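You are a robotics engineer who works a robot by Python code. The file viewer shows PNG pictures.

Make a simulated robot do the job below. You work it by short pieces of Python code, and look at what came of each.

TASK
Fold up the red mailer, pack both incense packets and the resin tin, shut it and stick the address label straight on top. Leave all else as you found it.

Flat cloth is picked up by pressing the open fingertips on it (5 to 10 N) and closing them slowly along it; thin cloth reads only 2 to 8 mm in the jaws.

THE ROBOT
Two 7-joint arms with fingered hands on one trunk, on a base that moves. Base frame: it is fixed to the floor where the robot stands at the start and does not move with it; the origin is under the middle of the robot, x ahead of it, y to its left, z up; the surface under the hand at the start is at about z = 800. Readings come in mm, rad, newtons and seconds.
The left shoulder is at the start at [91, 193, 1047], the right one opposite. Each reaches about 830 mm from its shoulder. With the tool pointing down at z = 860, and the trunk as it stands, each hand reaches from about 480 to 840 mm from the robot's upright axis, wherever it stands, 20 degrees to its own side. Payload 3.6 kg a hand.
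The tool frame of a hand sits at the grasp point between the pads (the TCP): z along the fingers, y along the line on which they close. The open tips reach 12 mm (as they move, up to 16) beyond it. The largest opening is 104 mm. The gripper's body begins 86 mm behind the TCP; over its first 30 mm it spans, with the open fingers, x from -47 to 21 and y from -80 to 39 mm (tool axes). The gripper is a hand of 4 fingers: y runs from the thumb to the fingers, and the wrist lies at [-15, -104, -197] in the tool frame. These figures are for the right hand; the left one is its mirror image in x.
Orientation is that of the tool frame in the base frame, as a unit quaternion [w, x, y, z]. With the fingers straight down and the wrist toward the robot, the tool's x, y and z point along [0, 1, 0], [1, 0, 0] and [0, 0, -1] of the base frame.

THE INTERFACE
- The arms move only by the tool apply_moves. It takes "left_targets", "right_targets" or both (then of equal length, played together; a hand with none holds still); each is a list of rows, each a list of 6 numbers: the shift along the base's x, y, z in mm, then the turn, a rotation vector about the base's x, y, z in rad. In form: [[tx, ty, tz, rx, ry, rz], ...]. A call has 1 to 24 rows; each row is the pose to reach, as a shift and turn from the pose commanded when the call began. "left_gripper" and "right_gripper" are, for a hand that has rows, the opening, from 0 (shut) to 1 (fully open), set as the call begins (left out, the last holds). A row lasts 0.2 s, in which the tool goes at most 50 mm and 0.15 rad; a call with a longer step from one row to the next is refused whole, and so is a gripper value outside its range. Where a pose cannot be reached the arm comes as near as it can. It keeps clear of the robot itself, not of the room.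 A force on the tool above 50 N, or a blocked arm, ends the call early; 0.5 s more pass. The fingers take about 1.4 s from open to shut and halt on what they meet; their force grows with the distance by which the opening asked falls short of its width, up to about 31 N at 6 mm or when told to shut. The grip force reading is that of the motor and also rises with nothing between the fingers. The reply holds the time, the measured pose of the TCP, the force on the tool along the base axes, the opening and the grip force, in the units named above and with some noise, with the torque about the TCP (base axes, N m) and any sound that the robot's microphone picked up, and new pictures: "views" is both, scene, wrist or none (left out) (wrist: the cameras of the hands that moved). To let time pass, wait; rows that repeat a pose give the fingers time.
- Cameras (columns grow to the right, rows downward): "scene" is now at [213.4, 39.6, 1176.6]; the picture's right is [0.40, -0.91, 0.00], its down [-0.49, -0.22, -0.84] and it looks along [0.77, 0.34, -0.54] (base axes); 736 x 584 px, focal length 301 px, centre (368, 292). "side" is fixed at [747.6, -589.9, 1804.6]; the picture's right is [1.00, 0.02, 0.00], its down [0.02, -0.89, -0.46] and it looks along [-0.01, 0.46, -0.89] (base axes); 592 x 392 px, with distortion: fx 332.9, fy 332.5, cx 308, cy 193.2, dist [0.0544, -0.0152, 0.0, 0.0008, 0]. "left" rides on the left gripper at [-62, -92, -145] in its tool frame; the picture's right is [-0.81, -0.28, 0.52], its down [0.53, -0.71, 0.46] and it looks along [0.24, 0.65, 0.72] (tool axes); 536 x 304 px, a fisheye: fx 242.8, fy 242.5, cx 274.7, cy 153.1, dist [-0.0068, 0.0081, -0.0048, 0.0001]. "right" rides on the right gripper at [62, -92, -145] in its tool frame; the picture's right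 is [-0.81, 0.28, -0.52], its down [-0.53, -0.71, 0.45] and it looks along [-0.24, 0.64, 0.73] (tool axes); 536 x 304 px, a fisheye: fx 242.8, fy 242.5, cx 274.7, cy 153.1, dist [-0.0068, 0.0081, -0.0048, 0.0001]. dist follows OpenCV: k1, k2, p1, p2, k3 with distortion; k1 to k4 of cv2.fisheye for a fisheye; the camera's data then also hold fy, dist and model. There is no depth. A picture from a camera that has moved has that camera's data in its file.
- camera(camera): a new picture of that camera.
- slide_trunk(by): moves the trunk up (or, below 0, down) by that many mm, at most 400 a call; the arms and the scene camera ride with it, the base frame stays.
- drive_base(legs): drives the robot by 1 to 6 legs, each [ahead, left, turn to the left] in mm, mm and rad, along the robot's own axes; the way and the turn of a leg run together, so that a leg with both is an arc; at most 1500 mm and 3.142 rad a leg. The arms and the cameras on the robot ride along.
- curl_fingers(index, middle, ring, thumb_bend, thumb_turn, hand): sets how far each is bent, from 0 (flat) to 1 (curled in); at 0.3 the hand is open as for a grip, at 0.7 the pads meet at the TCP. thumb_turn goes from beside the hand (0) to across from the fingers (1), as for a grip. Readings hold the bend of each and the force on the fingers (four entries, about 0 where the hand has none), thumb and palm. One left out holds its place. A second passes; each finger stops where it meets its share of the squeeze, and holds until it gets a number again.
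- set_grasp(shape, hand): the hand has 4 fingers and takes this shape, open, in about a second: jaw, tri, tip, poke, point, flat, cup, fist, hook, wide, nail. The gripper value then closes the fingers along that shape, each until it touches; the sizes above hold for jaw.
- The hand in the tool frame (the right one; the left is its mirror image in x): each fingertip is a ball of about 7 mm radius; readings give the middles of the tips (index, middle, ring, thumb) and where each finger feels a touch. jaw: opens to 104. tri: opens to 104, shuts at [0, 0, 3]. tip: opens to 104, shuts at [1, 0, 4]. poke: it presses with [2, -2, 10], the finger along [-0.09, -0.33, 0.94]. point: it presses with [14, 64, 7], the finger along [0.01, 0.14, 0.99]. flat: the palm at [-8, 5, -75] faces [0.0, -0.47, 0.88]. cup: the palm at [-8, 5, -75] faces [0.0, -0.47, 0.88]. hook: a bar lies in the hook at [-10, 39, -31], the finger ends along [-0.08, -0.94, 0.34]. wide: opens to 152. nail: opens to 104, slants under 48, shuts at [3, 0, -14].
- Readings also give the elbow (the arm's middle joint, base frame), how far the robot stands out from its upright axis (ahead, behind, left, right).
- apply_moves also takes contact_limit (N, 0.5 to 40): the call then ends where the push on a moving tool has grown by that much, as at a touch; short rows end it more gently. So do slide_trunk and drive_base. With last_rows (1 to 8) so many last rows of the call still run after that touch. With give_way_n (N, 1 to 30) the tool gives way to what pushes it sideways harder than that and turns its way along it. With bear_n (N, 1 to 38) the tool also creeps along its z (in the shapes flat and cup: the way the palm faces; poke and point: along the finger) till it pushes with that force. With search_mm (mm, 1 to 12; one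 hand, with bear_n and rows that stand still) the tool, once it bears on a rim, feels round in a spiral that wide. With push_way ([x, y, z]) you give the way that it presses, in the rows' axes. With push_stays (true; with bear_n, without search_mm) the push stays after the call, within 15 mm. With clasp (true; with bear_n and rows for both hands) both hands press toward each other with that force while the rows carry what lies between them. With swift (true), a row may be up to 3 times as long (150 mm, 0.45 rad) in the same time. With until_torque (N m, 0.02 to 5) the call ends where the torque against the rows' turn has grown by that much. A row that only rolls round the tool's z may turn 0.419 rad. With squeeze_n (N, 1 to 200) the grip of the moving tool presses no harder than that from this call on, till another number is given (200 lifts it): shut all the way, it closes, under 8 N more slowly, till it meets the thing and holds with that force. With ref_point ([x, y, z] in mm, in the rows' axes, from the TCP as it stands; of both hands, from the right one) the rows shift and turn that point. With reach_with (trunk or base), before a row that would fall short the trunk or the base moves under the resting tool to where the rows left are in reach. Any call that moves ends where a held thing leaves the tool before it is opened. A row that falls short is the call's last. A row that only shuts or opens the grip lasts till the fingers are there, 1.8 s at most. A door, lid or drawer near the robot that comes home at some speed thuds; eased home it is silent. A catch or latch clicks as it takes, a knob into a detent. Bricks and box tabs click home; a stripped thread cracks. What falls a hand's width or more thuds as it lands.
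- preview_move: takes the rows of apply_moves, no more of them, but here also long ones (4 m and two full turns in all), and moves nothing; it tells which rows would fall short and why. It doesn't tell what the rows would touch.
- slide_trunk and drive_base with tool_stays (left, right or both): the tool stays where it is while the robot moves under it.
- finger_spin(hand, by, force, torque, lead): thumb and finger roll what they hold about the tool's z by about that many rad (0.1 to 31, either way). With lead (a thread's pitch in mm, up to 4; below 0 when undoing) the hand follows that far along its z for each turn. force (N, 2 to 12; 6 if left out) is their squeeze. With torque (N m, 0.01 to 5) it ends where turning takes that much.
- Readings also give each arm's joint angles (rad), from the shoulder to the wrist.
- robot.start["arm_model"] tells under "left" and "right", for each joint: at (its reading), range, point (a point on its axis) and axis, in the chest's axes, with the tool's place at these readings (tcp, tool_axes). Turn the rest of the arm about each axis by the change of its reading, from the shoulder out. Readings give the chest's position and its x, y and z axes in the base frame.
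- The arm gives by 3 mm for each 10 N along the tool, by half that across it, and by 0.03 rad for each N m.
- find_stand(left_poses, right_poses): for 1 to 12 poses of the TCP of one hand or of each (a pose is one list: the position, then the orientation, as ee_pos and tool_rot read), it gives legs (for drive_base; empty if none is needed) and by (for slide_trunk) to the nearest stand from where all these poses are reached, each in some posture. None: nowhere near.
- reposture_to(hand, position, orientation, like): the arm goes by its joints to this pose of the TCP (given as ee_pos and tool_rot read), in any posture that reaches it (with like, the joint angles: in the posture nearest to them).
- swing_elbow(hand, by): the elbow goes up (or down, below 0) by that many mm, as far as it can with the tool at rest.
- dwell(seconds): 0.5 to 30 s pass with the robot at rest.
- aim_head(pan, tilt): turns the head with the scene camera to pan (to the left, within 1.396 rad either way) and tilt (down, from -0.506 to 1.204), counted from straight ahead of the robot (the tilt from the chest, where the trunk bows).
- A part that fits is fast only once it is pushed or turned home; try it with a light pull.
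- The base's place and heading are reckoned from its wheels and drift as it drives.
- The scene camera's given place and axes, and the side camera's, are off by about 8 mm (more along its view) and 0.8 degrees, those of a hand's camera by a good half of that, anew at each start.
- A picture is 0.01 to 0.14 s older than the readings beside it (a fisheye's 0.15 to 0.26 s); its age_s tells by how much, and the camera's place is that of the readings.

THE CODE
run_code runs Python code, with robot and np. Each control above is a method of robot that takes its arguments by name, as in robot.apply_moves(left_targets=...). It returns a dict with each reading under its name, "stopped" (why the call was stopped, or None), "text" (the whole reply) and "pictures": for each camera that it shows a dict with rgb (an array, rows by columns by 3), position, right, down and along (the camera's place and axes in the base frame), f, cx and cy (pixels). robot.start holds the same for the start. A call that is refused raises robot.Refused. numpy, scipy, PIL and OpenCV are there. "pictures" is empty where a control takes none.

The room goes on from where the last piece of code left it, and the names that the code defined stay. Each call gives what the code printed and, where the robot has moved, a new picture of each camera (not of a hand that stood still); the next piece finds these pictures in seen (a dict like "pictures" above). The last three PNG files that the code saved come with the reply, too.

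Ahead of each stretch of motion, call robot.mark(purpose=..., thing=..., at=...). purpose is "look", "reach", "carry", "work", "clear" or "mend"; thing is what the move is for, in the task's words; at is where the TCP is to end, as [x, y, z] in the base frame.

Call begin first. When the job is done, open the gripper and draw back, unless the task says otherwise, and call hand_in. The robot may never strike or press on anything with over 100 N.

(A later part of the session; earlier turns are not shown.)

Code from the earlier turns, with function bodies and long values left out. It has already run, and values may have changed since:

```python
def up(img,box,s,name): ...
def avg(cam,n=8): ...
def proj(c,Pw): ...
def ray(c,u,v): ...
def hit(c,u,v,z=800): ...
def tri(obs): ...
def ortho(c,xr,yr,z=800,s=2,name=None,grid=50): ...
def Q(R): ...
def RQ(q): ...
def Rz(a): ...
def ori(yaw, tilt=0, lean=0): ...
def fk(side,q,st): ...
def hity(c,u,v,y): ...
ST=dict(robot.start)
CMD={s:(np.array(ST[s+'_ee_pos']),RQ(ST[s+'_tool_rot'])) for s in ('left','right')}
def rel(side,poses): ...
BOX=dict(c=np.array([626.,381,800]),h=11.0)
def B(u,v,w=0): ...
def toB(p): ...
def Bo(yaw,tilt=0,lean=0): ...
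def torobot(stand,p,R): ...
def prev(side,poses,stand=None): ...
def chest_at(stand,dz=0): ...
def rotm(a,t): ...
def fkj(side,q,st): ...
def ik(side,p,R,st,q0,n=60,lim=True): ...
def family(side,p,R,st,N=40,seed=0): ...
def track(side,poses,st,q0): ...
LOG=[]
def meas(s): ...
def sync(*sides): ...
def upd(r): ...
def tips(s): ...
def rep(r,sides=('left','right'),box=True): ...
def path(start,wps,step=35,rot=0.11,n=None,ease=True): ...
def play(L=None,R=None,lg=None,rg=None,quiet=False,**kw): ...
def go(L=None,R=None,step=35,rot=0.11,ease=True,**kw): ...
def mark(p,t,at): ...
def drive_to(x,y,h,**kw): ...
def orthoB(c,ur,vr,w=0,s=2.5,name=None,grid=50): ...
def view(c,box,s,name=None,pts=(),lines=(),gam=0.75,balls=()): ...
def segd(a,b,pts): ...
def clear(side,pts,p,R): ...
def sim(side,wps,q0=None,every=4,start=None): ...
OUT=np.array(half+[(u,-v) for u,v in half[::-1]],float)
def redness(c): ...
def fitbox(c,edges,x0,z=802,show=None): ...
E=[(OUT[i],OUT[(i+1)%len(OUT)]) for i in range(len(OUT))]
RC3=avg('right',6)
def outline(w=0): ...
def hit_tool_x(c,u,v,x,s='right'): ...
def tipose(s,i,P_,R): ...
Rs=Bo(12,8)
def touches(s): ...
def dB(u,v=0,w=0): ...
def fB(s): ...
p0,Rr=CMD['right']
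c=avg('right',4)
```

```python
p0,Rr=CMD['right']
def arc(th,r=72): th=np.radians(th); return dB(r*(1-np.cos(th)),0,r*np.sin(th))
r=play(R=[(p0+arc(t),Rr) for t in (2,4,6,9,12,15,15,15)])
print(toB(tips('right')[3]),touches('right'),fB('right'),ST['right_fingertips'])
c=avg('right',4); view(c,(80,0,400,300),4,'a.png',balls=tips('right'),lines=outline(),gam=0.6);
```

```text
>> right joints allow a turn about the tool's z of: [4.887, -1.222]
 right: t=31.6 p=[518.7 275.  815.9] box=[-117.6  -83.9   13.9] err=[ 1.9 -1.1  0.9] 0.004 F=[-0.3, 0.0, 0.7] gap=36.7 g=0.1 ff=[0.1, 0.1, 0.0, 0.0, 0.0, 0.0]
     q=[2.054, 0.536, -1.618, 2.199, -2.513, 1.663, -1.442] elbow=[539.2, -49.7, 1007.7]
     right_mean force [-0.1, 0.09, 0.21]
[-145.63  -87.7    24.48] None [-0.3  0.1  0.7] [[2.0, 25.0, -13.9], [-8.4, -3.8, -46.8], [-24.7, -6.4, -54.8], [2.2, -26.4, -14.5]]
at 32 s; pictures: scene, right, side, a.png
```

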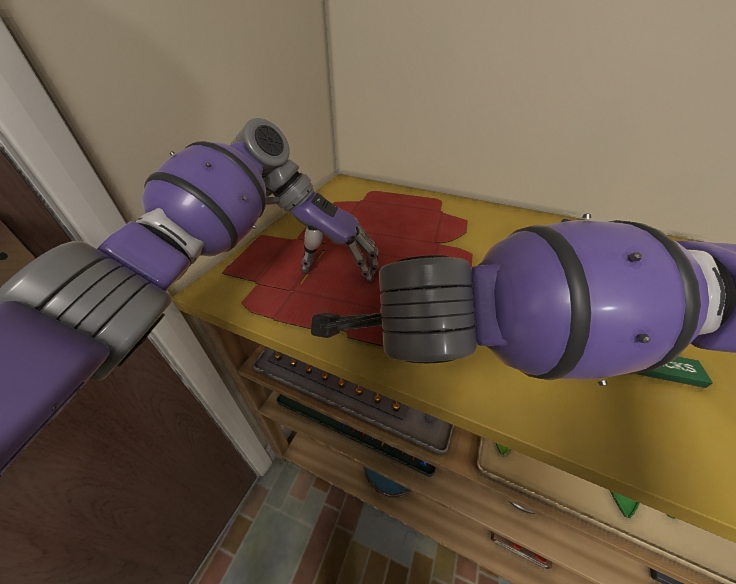

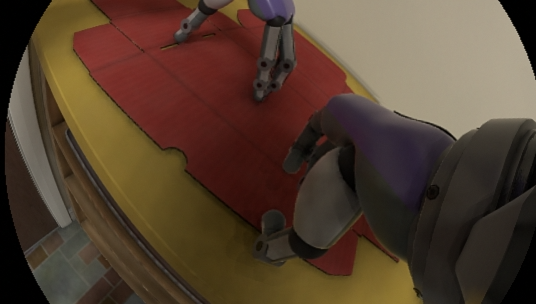

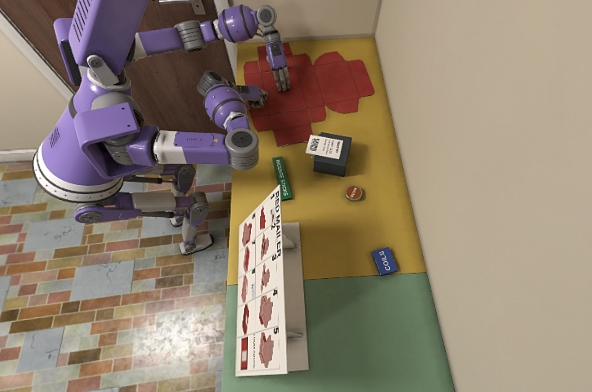

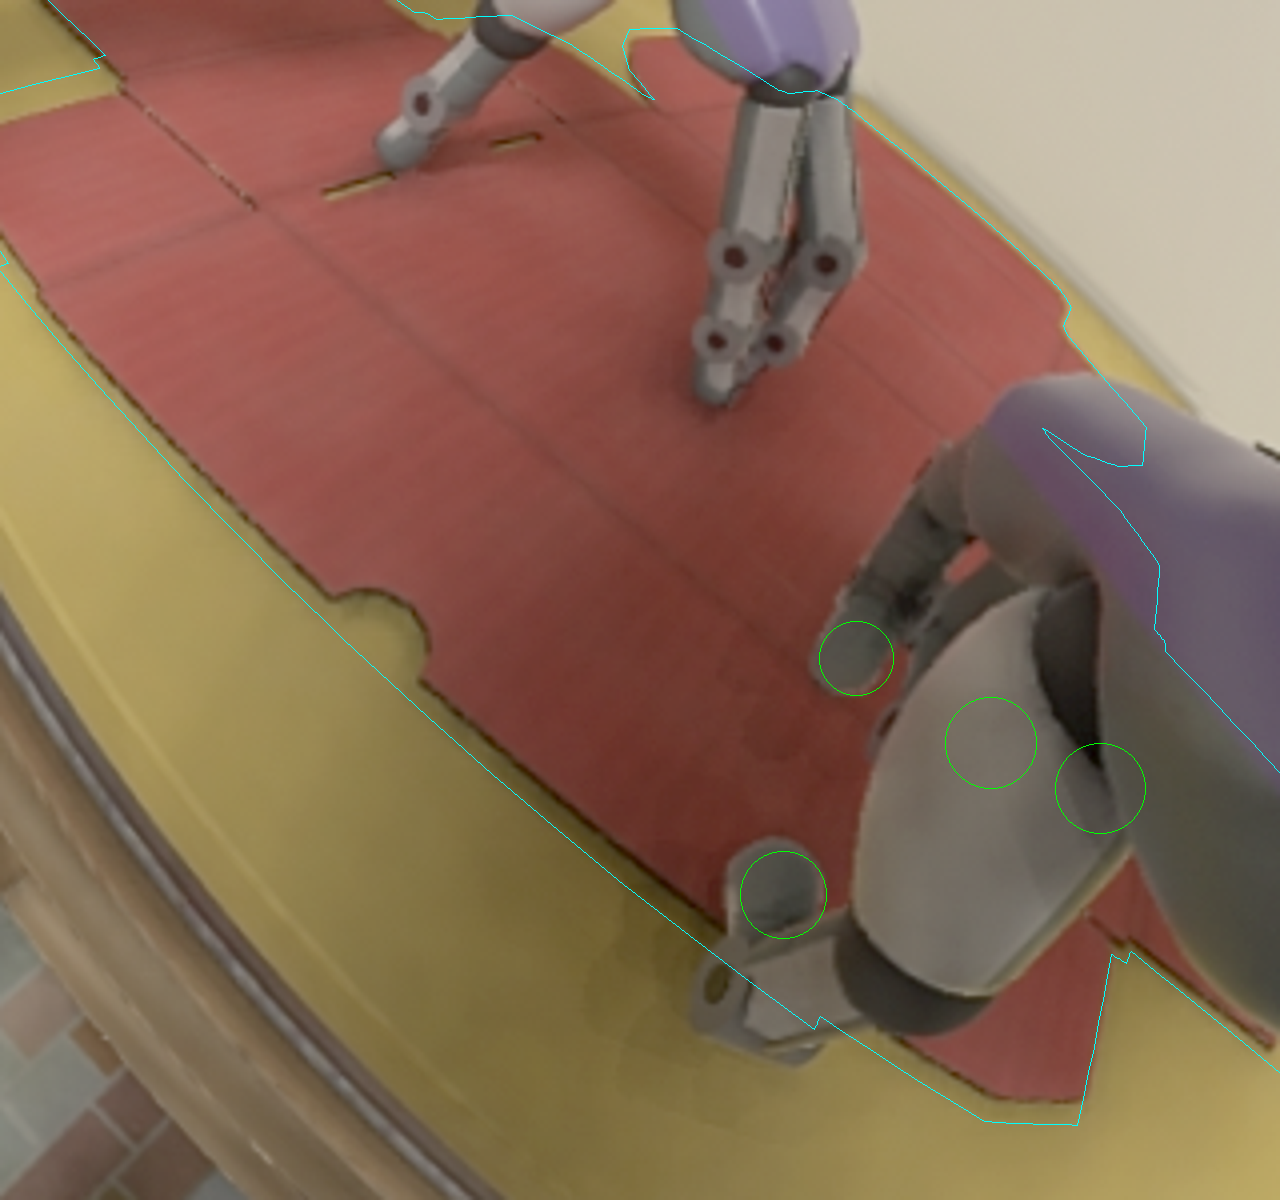

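```python
mark('mend','hold the mailer base down',CMD['left'][0])
r=play(L=[CMD['left']]*4,bear_n=22,push_way=[0,0,-1],push_stays=True)
c=avg('scene',3); x,v=fitbox(c,[e for e in E if e[0][1]>-20 or e[0][0]>140],(618,382,12.5)); print(x,v)
BOX['c'][:2]=x[:2];BOX['h']=x[2]
Rs=Bo(18,12)
mark('mend','front wall of the mailer',tipose('right',3,B(-147,-50,6),Rs)[0])
r=go(R=[tipose('right',3,B(-160,-65,20),Rs),tipose('right',3,B(-161,-50,8),Rs)],step=14,quiet=True)
p0,Rr=CMD['right']
r=play(R=[(p0+dB(d),Rr) for d in (0,0,2,4,6,8,10,12,14,16,16,16)],bear_n=4,push_way=[0,0,-1])
print(toB(tips('right')[3]),touches('right'),fB('right'),ST['right_fingertips'],ST['left_finger forces'],fB('left'))
c=avg('right',4); view(c,(200,130,350,280),7,'a.png',balls=tips('right'),lines=outline(),gam=0.5);
```

```text
>> left joints allow a turn about the tool's z of: [0.175, -2.618]
 left: t=32.9 p=[589.9 425.7 811.9] box=[-16.2  48.3   9.9] err=[0. 0. 0.] 0.000 F=[-0.5, 1.3, 21.5] gap=101.4 g=0.1 ff=[0.0, 18.1, 0.0, 0.0, 3.7, 0.0]
     q=[1.847, 0.25, -0.78, 0.81, 1.485, -1.599, -1.299] elbow=[284.0, 470.3, 961.9]
     left_mean force [0.39, 0.97, 18.39]
     left_still pressing with 22
     left_touch [None, [7.7, 62.2, 11.1], None, [-0.1, -60.9, 7.3]]
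[618.69 381.57  12.95] -0.4109439238169261
  >> right joints allow a turn about the tool's z of: [5.061, -1.222]
 right: t=37.6 p=[511.  312.3 799.5] box=[-120.5  -43.4   -2.5] err=[0. 0. 0.] 0.000 F=[-9.8, -4.4, 1.3] gap=39.2 g=0.0 ff=[0.1, 0.1, 0.0, 0.0, 12.1, 0.0]
     q=[2.03, 0.463, -1.674, 2.128, -2.628, 1.562, -1.484] elbow=[532.9, -25.8, 999.3]
     right_mean force [-10.47, -3.6, 2.98]
     right_touch [None, None, None, [-1.6, -23.8, -7.6]]
[-150.43  -50.4     6.25] [None, None, None, array([-143.6,  -52.6,    0.2])] [-10.5  -2.1   1.3] [[2.0, 25.0, -13.9], [-8.4, -3.8, -46.8], [-24.7, -6.4, -54.8], [2.6, -28.3, -14.7]] [0.0, 18.6, 0.0, 0.0, 3.5, 0.0] [ 2.   1.8 21.8]
at 38 s; pictures: scene, right, side, a.png
```

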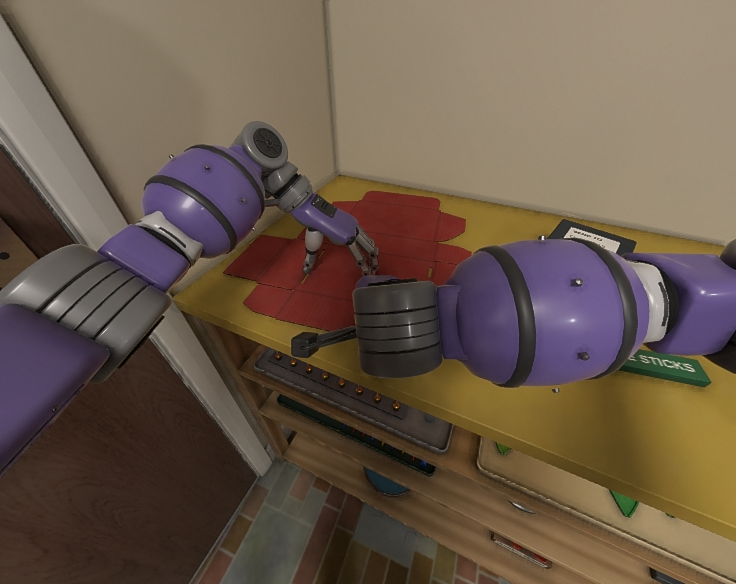

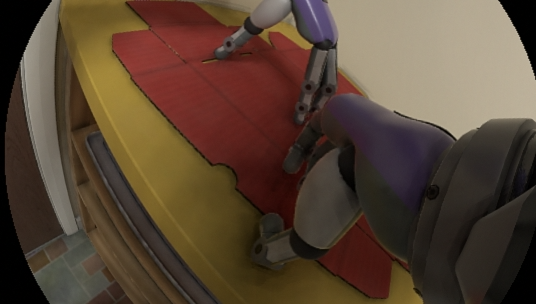

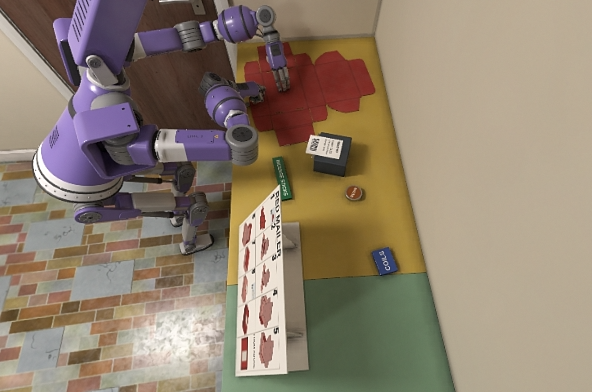

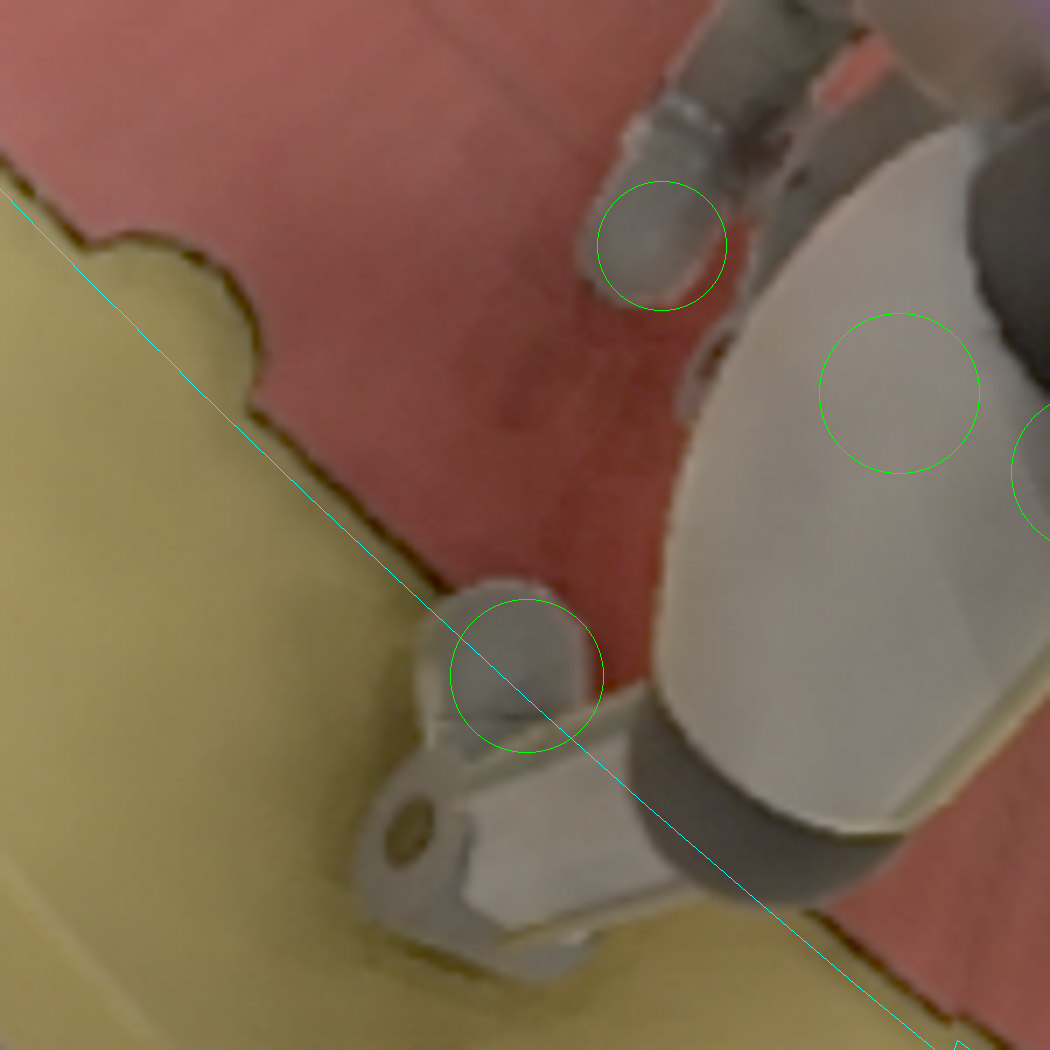

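```python
p0,Rr=CMD['right']
r=play(R=[(p0+dB(0,0,d),Rr) for d in (1,2,3,4,5,5,5,5,5)],bear_n=10,push_way=list(dB(1)),push_stays=True)
print(toB(tips('right')[3]),touches('right'),fB('right'),ST['right_fingertips'],ST['left_finger forces'],fB('left'))
c=avg('right',4); view(c,(200,130,350,280),7,'a.png',balls=tips('right'),lines=outline(),gam=0.5);
```

```text
>> right joints allow a turn about the tool's z of: [5.061, -1.222]
 right: t=39.9 p=[511.2 311.8 803.2] box=[-120.4  -43.9    1.2] err=[0. 0. 0.] 0.000 F=[-7.9, -5.0, -0.2] gap=37.0 g=0.1 ff=[0.0, 0.0, 0.0, 0.0, 9.0, 0.1]
     q=[2.037, 0.464, -1.669, 2.131, -2.621, 1.566, -1.485] elbow=[535.4, -25.2, 995.7]
     right_mean force [-8.04, -5.0, -0.54]
     right_still pressing with 10
     right_touch [None, None, None, [-2.2, -21.1, -6.7]]
[-148.59  -52.58   10.14] [None, None, None, array([-140.6,  -52.8,    3.5])] [-8.8 -3.1 -0.2] [[2.0, 25.0, -13.9], [-8.4, -3.8, -46.8], [-24.7, -6.4, -54.8], [0.5, -27.1, -14.7]] [0.1, 19.5, 0.1, 0.0, 3.0, 0.0] [ 4.5  2.7 22.2]
at 40 s; pictures: scene, right, side, a.png
```

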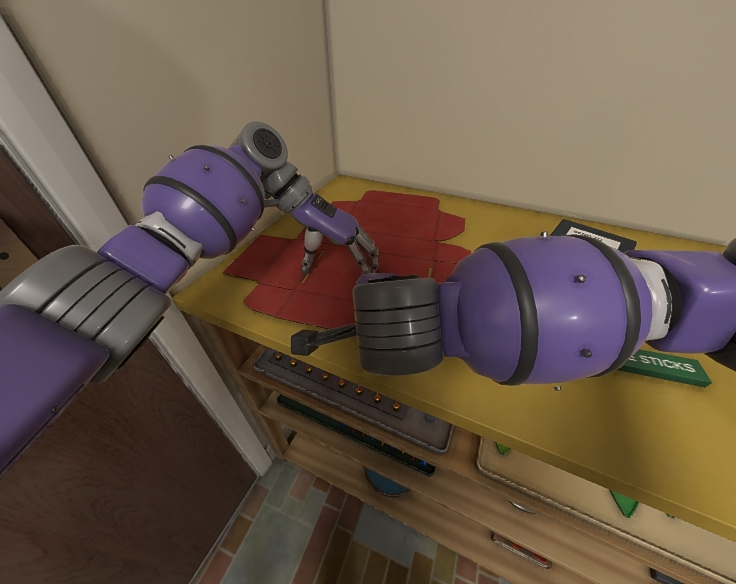

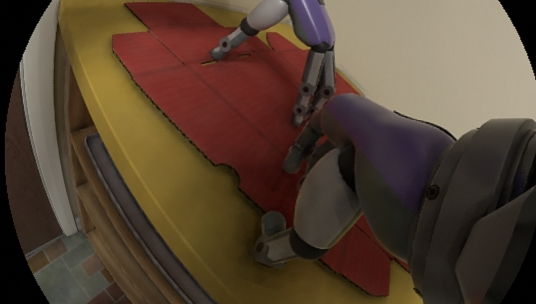

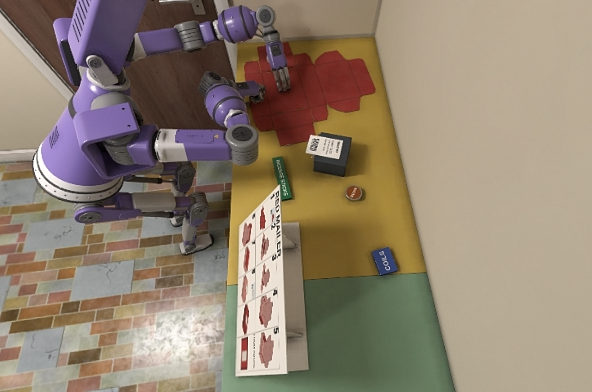

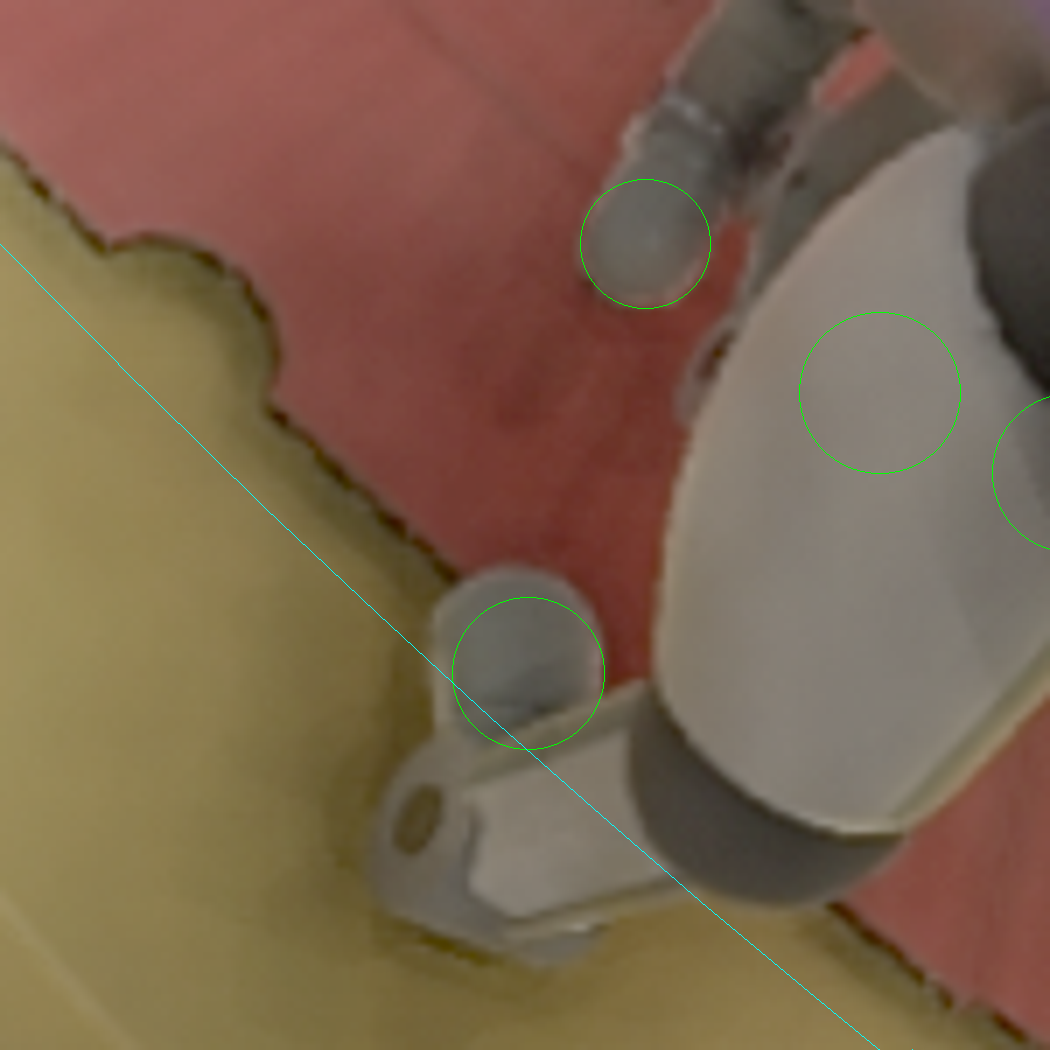

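```python
def edge_arc(side,e,th0,th1,rad,force,dth=3.5,seg=17,fi=4):
    # e: horizontal unit vector from the free edge toward the hinge
    th=th0
    while th<th1-0.1:
        t1=min(th1,th+seg); p0,R=CMD[side]
        f=lambda t:-e*rad*np.cos(np.radians(t))+np.array([0,0,rad*np.sin(np.radians(t))])
        n=int(np.ceil((t1-th)/dth)); rows=[(p0+f(t)-f(th),R) for t in np.linspace(th,t1,n+1)[1:]]
        way=-f((th+t1)/2)/rad
        r=play(**{side[0].upper():rows},bear_n=force,push_way=[float(a) for a in way],push_stays=True,quiet=True)
        print(round(t1),toB(tips(side)[3]).round(1),touches(side),fB(side),ST[side+'_finger forces'],r['stopped'])
        th=t1
        if ST[side+'_finger forces'][fi]<1.5 or r['stopped']: print('lost'); break
    return th
mark('work','front wall of the mailer',CMD['right'][0]+dB(30,0,55))
th=edge_arc('right',dB(1),3.5,50,72,7.5,seg=15.5)
c=avg('right',3); view(c,(80,0,400,300),4,'a.png',balls=tips('right'),gam=0.6);
```

```text
19 [-138.6  -51.2   29.9] None [-0.6  0.1 -0.1] [0.0, 0.0, 0.0, 0.0, 0.1, 0.0] None
lost
at 41 s; pictures: scene, right, side, a.png
```

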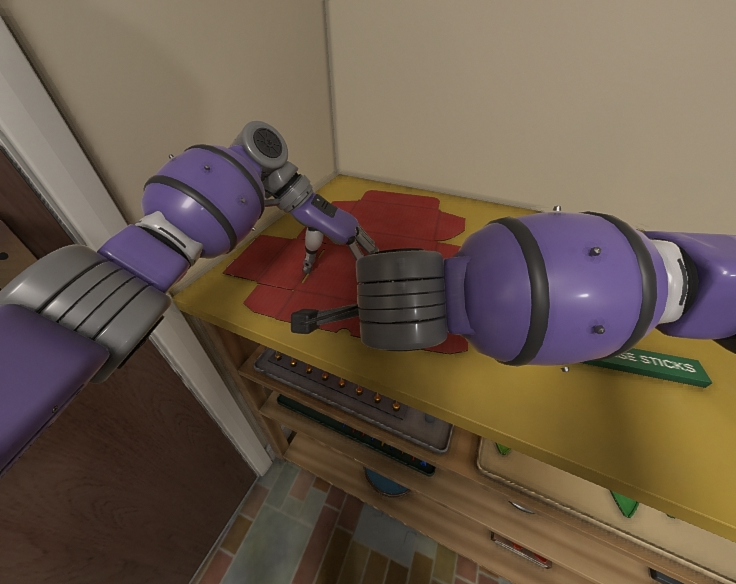

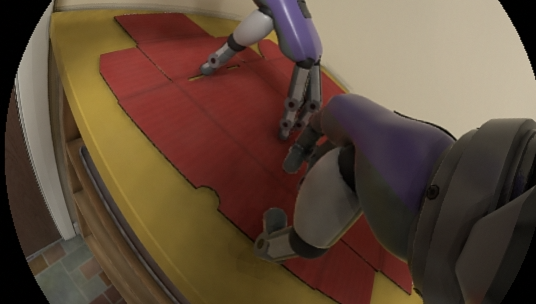

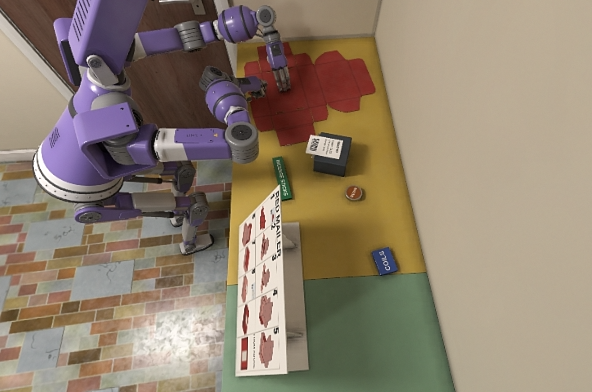

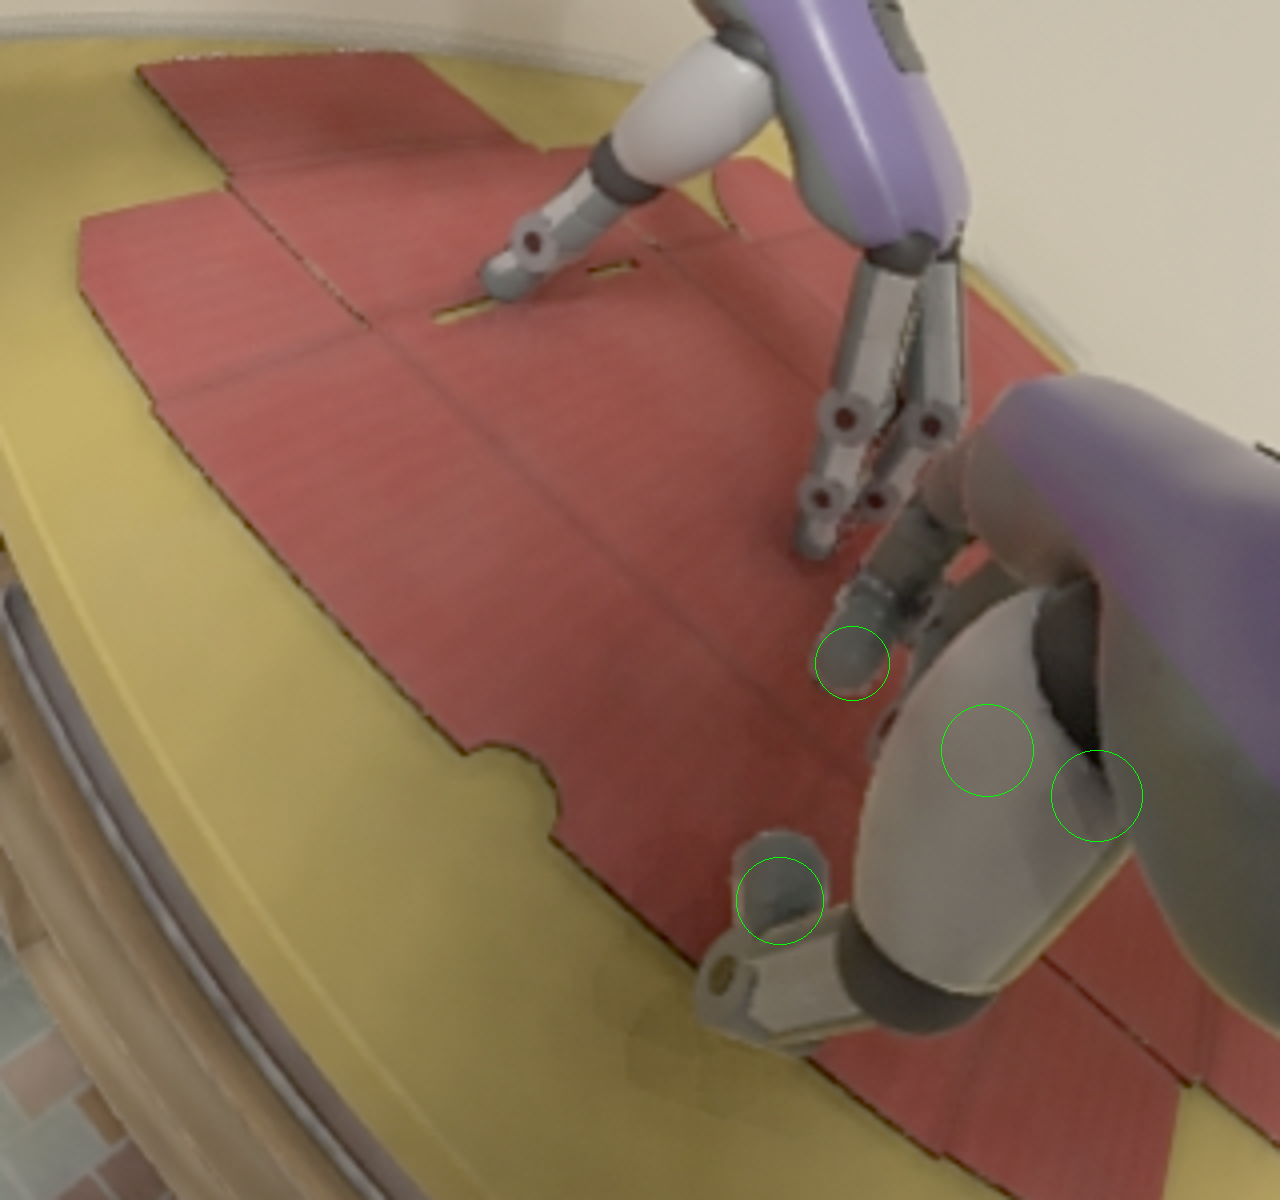

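```python
c=avg('scene',3); x,v=fitbox(c,[e for e in E if e[0][1]>-20 or e[0][0]>140],(622,382,13.5)); print(x,v)
BOX['c'][:2]=x[:2];BOX['h']=x[2]
print('cmd-vs-meas unknown; thumb',toB(tips('right')[3]))
mark('mend','front wall of the mailer',tipose('right',3,B(-149,-52,7),Bo(14,-3))[0])
r=upd(robot.curl_fingers(index=0.93,hand='right')); sync('right'); print(ST['right_fingertips'])
Rs=Bo(14,-3)
r=go(R=[tipose('right',3,B(-158,-52,24),Rs),tipose('right',3,B(-165,-52,11),Rs)],step=12,rot=0.08)
p0,Rr=meas('right'); CMD['right']=(p0,CMD['right'][1])
r=play(R=[CMD['right']]*4,bear_n=4,push_way=[0,0,-1])
print(toB(tips('right')[3]),touches('right'),fB('right'),ST['right_fingertips'])
```

```text
[623.33 383.3   14.02] -0.4010252946124825
cmd-vs-meas unknown; thumb [-144.48  -49.13   29.89]
[[5.0, -7.8, -38.1], [-8.4, -3.8, -46.8], [-24.7, -6.4, -54.8], [2.0, -26.2, -14.7]]
  >> right joints allow a turn about the tool's z of: [5.236, -1.047]
 right: t=44.5 p=[499.6 305.4 797.2] box=[-138.9  -45.6   -4.8] err=[0.4 2.4 0.3] 0.005 F=[0.7, 0.1, -0.3] gap=17.5 g=0.0 ff=[0.1, 0.0, 0.0, 0.1, 0.0, 0.1]
     q=[2.046, 0.44, -1.576, 2.025, -2.316, 1.573, -1.562] elbow=[535.2, -16.4, 1005.1]
  >> right joints allow a turn about the tool's z of: [5.061, -1.047]
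 right: t=45.8 p=[498.6 305.5 790.9] box=[-139.9  -45.3  -11.1] err=[0. 0. 0.] 0.000 F=[0.0, 0.2, 1.9] gap=17.2 g=1.3 ff=[0.0, 0.0, 0.0, 0.0, 1.5, 0.0]
     q=[2.035, 0.44, -1.585, 2.021, -2.328, 1.564, -1.56] elbow=[537.4, -18.9, 1002.3]
     right_mean force [-0.26, 0.14, 0.72]
     right_touch [None, None, None, [-0.3, -23.7, -8.1]]
[-165.03  -49.51    4.88] [None, None, None, array([-162.4,  -51.2,   -1.8])] [0.  0.2 1.9] [[5.7, -14.3, -45.4], [-8.4, -3.8, -46.8], [-24.7, -6.4, -54.8], [2.0, -26.2, -14.7]]
at 46 s; pictures: scene, right, left, side
```

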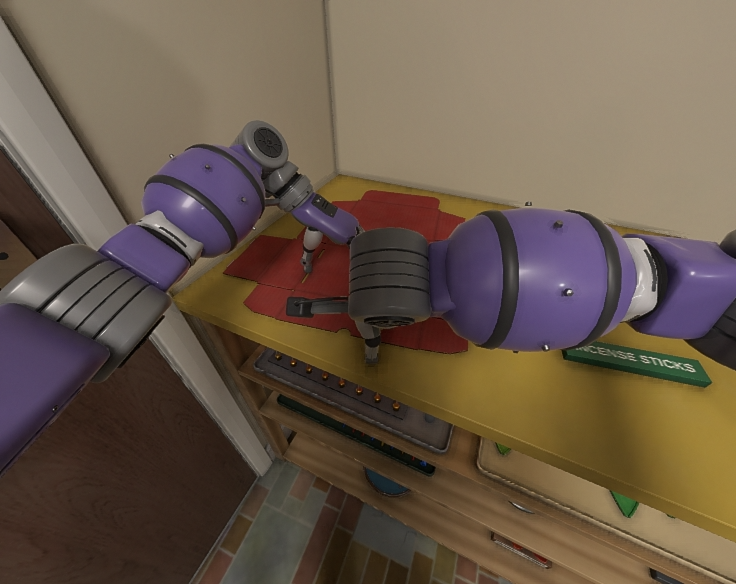

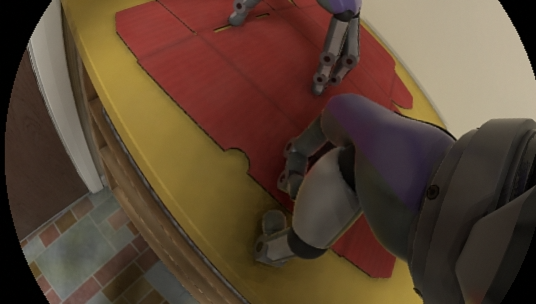

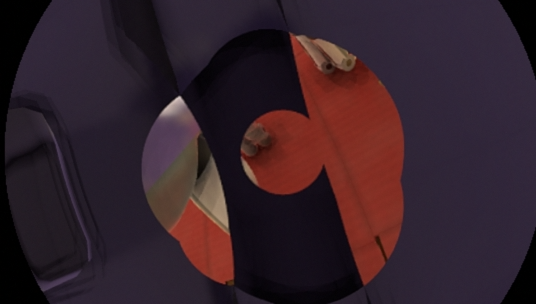

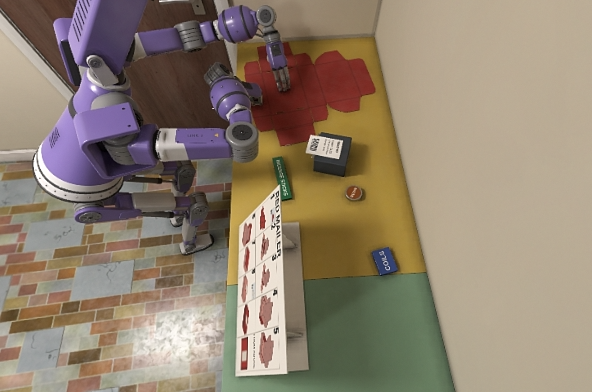

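```python
p0,Rr=CMD['right']
r=play(R=[(p0+dB(d),Rr) for d in (3,6,9,11,13,15,17,18,18,18,18)],bear_n=4,push_way=[0,0,-1])
print(toB(tips('right')[3]),touches('right'),fB('right'),ST['right_fingertips'],ST['left_finger forces'],fB('left'))
c=avg('right',4); view(c,(200,130,350,280),7,'a.png',balls=tips('right'),lines=outline(),gam=0.5);
c=avg('scene',4); view(c,(320,310,420,380),10,'b.png',balls=tips('right'),lines=outline(),gam=0.5);
```

```text
>> right joints allow a turn about the tool's z of: [5.236, -1.047]
 right: t=50.5 p=[513.5 310.1 791.9] box=[-124.3  -44.4  -10.1] err=[0. 0. 0.] 0.000 F=[-7.5, -3.4, 4.8] gap=19.4 g=5.6 ff=[0.0, 0.1, 0.0, 0.1, 11.7, 0.0]
     q=[2.04, 0.443, -1.58, 1.97, -2.318, 1.529, -1.606] elbow=[538.3, -19.4, 1001.9]
     right_mean force [-7.86, -4.15, 5.22]
     right_touch [None, None, None, [-1.7, -23.5, -6.4]]
[-151.37  -48.48    5.41] [None, None, None, array([-146.3,  -51.7,   -2.5])] [-8.1 -1.5  4.8] [[5.7, -14.3, -45.4], [-8.4, -3.8, -46.8], [-24.7, -6.4, -54.8], [2.7, -28.0, -14.1]] [0.0, 16.7, 0.0, 0.0, 5.1, 0.0] [ 5.5 -0.1 21.1]
at 52 s; pictures: scene, right, side, a.png, b.png
```

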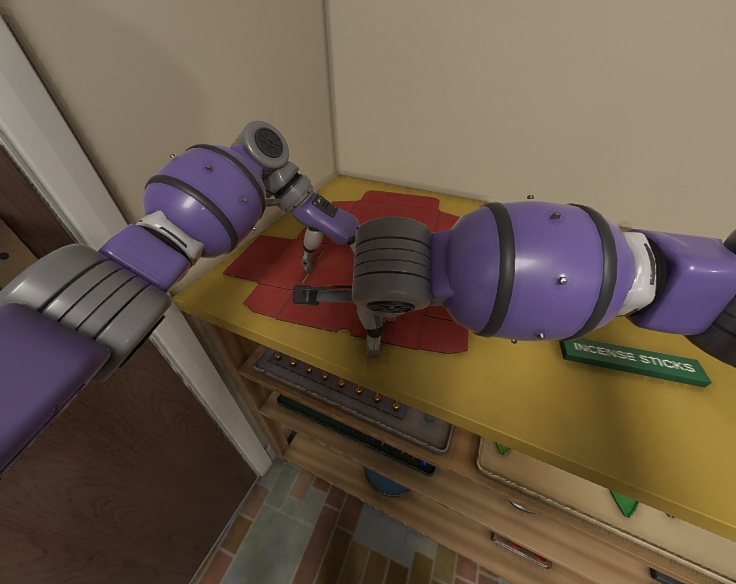

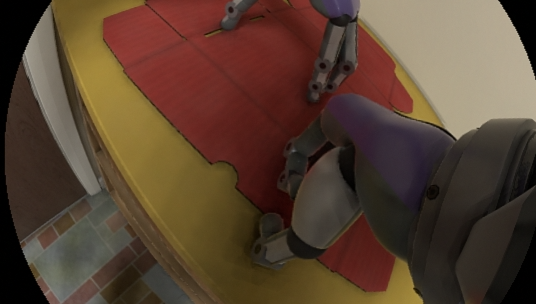

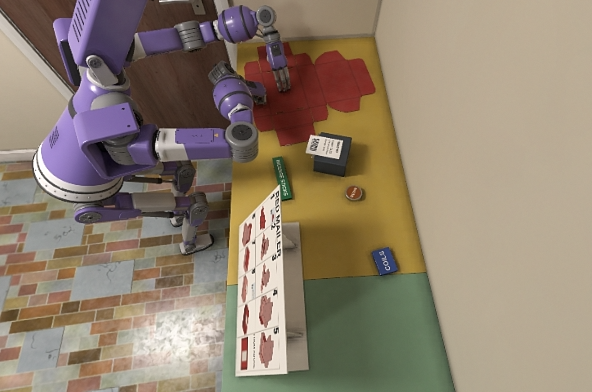

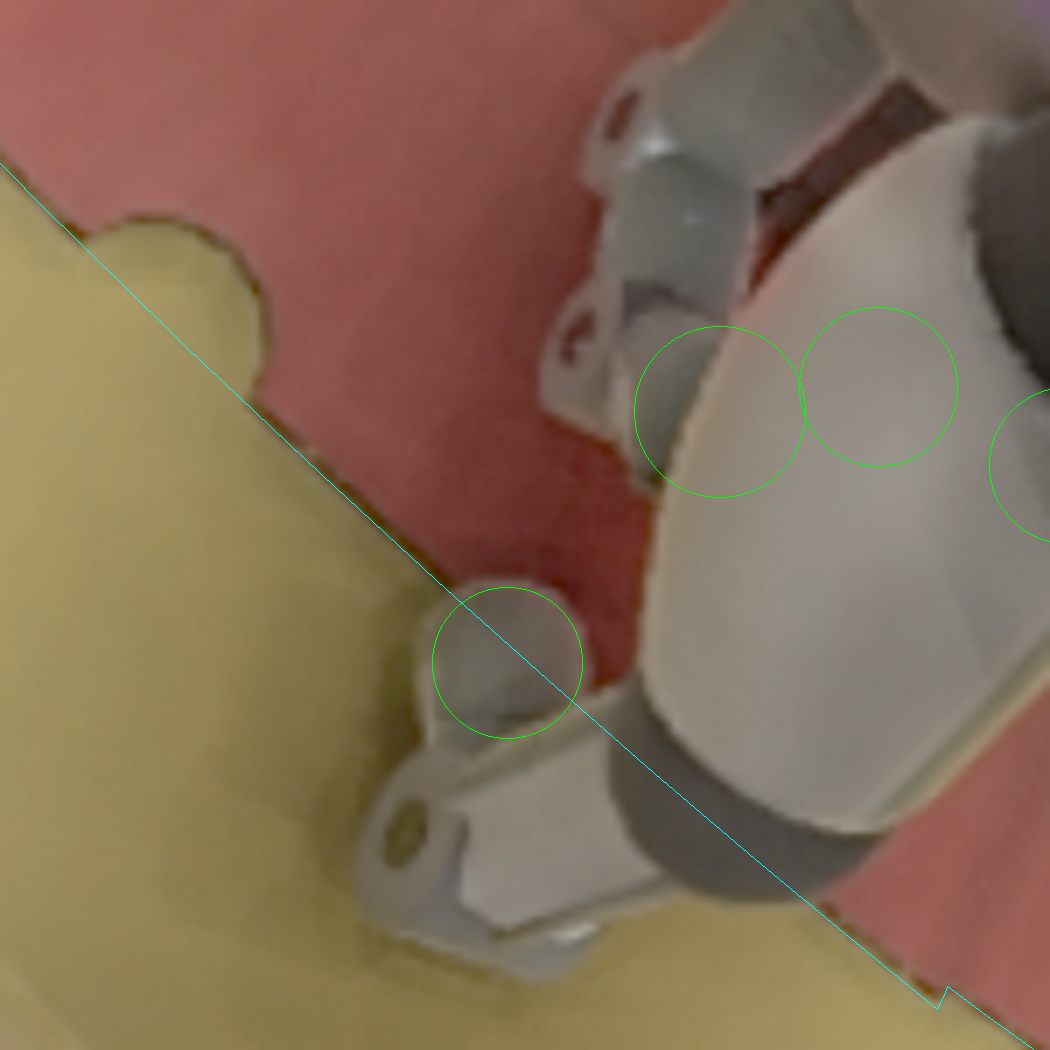

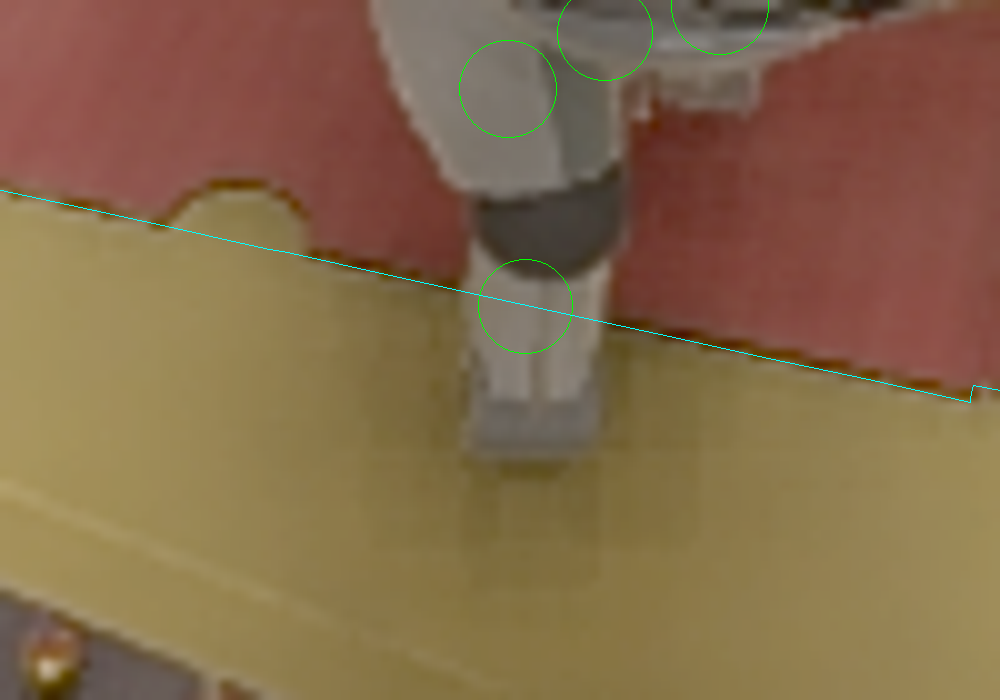

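```python
def arc_rows(side,e,ths,rad,th0=0):
    p0,R=CMD[side]; f=lambda t:-e*rad*np.cos(np.radians(t))+np.array([0,0,rad*np.sin(np.radians(t))])
    return [(p0+f(t)-f(th0),R) for t in ths]
ths=[0,0,0.7,1.5,2.5,3.5,4.5,6,7.5,9,10.5,12,14,16,18,20,22.5,25,27.5,30,32.5,35,35,35]
way=dB(np.cos(np.radians(14)),0,-np.sin(np.radians(14)))
mark('work','front wall of the mailer',CMD['right'][0]+dB(13,0,41))
r=play(R=arc_rows('right',dB(1),ths,72),bear_n=11,push_way=list(way),push_stays=True)
print(toB(tips('right')[3]),touches('right'),fB('right'),ST['right_fingertips'],ST['left_finger forces'],fB('left'))
c=avg('right',3); view(c,(80,0,400,300),4,'a.png',balls=tips('right'),gam=0.6);
```

```text
>> right joints allow a turn about the tool's z of: [2.618, -0.873]
 right: t=57.3 p=[537.3 315.  829.4] box=[-100.   -45.4   27.4] err=[0. 0. 0.] 0.000 F=[0.6, 0.5, 0.3] gap=17.6 g=0.1 ff=[0.1, 0.0, 0.0, 0.0, 0.0, 0.0]
     q=[2.107, 0.45, -1.524, 1.911, -2.231, 1.532, -1.691] elbow=[538.7, -22.1, 1024.6]
     right_mean force [0.16, 0.37, 0.15]
     right_still pressing with 11
[-125.11  -49.48   43.77] None [0.7 0.3 0.3] [[5.7, -14.3, -45.4], [-8.4, -3.8, -46.8], [-24.7, -6.4, -54.8], [2.2, -26.1, -15.1]] [0.0, 18.0, 0.0, 0.0, 5.0, 0.0] [ 5.6 -1.  23.9]
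at 58 s; pictures: scene, right, side, a.png
```

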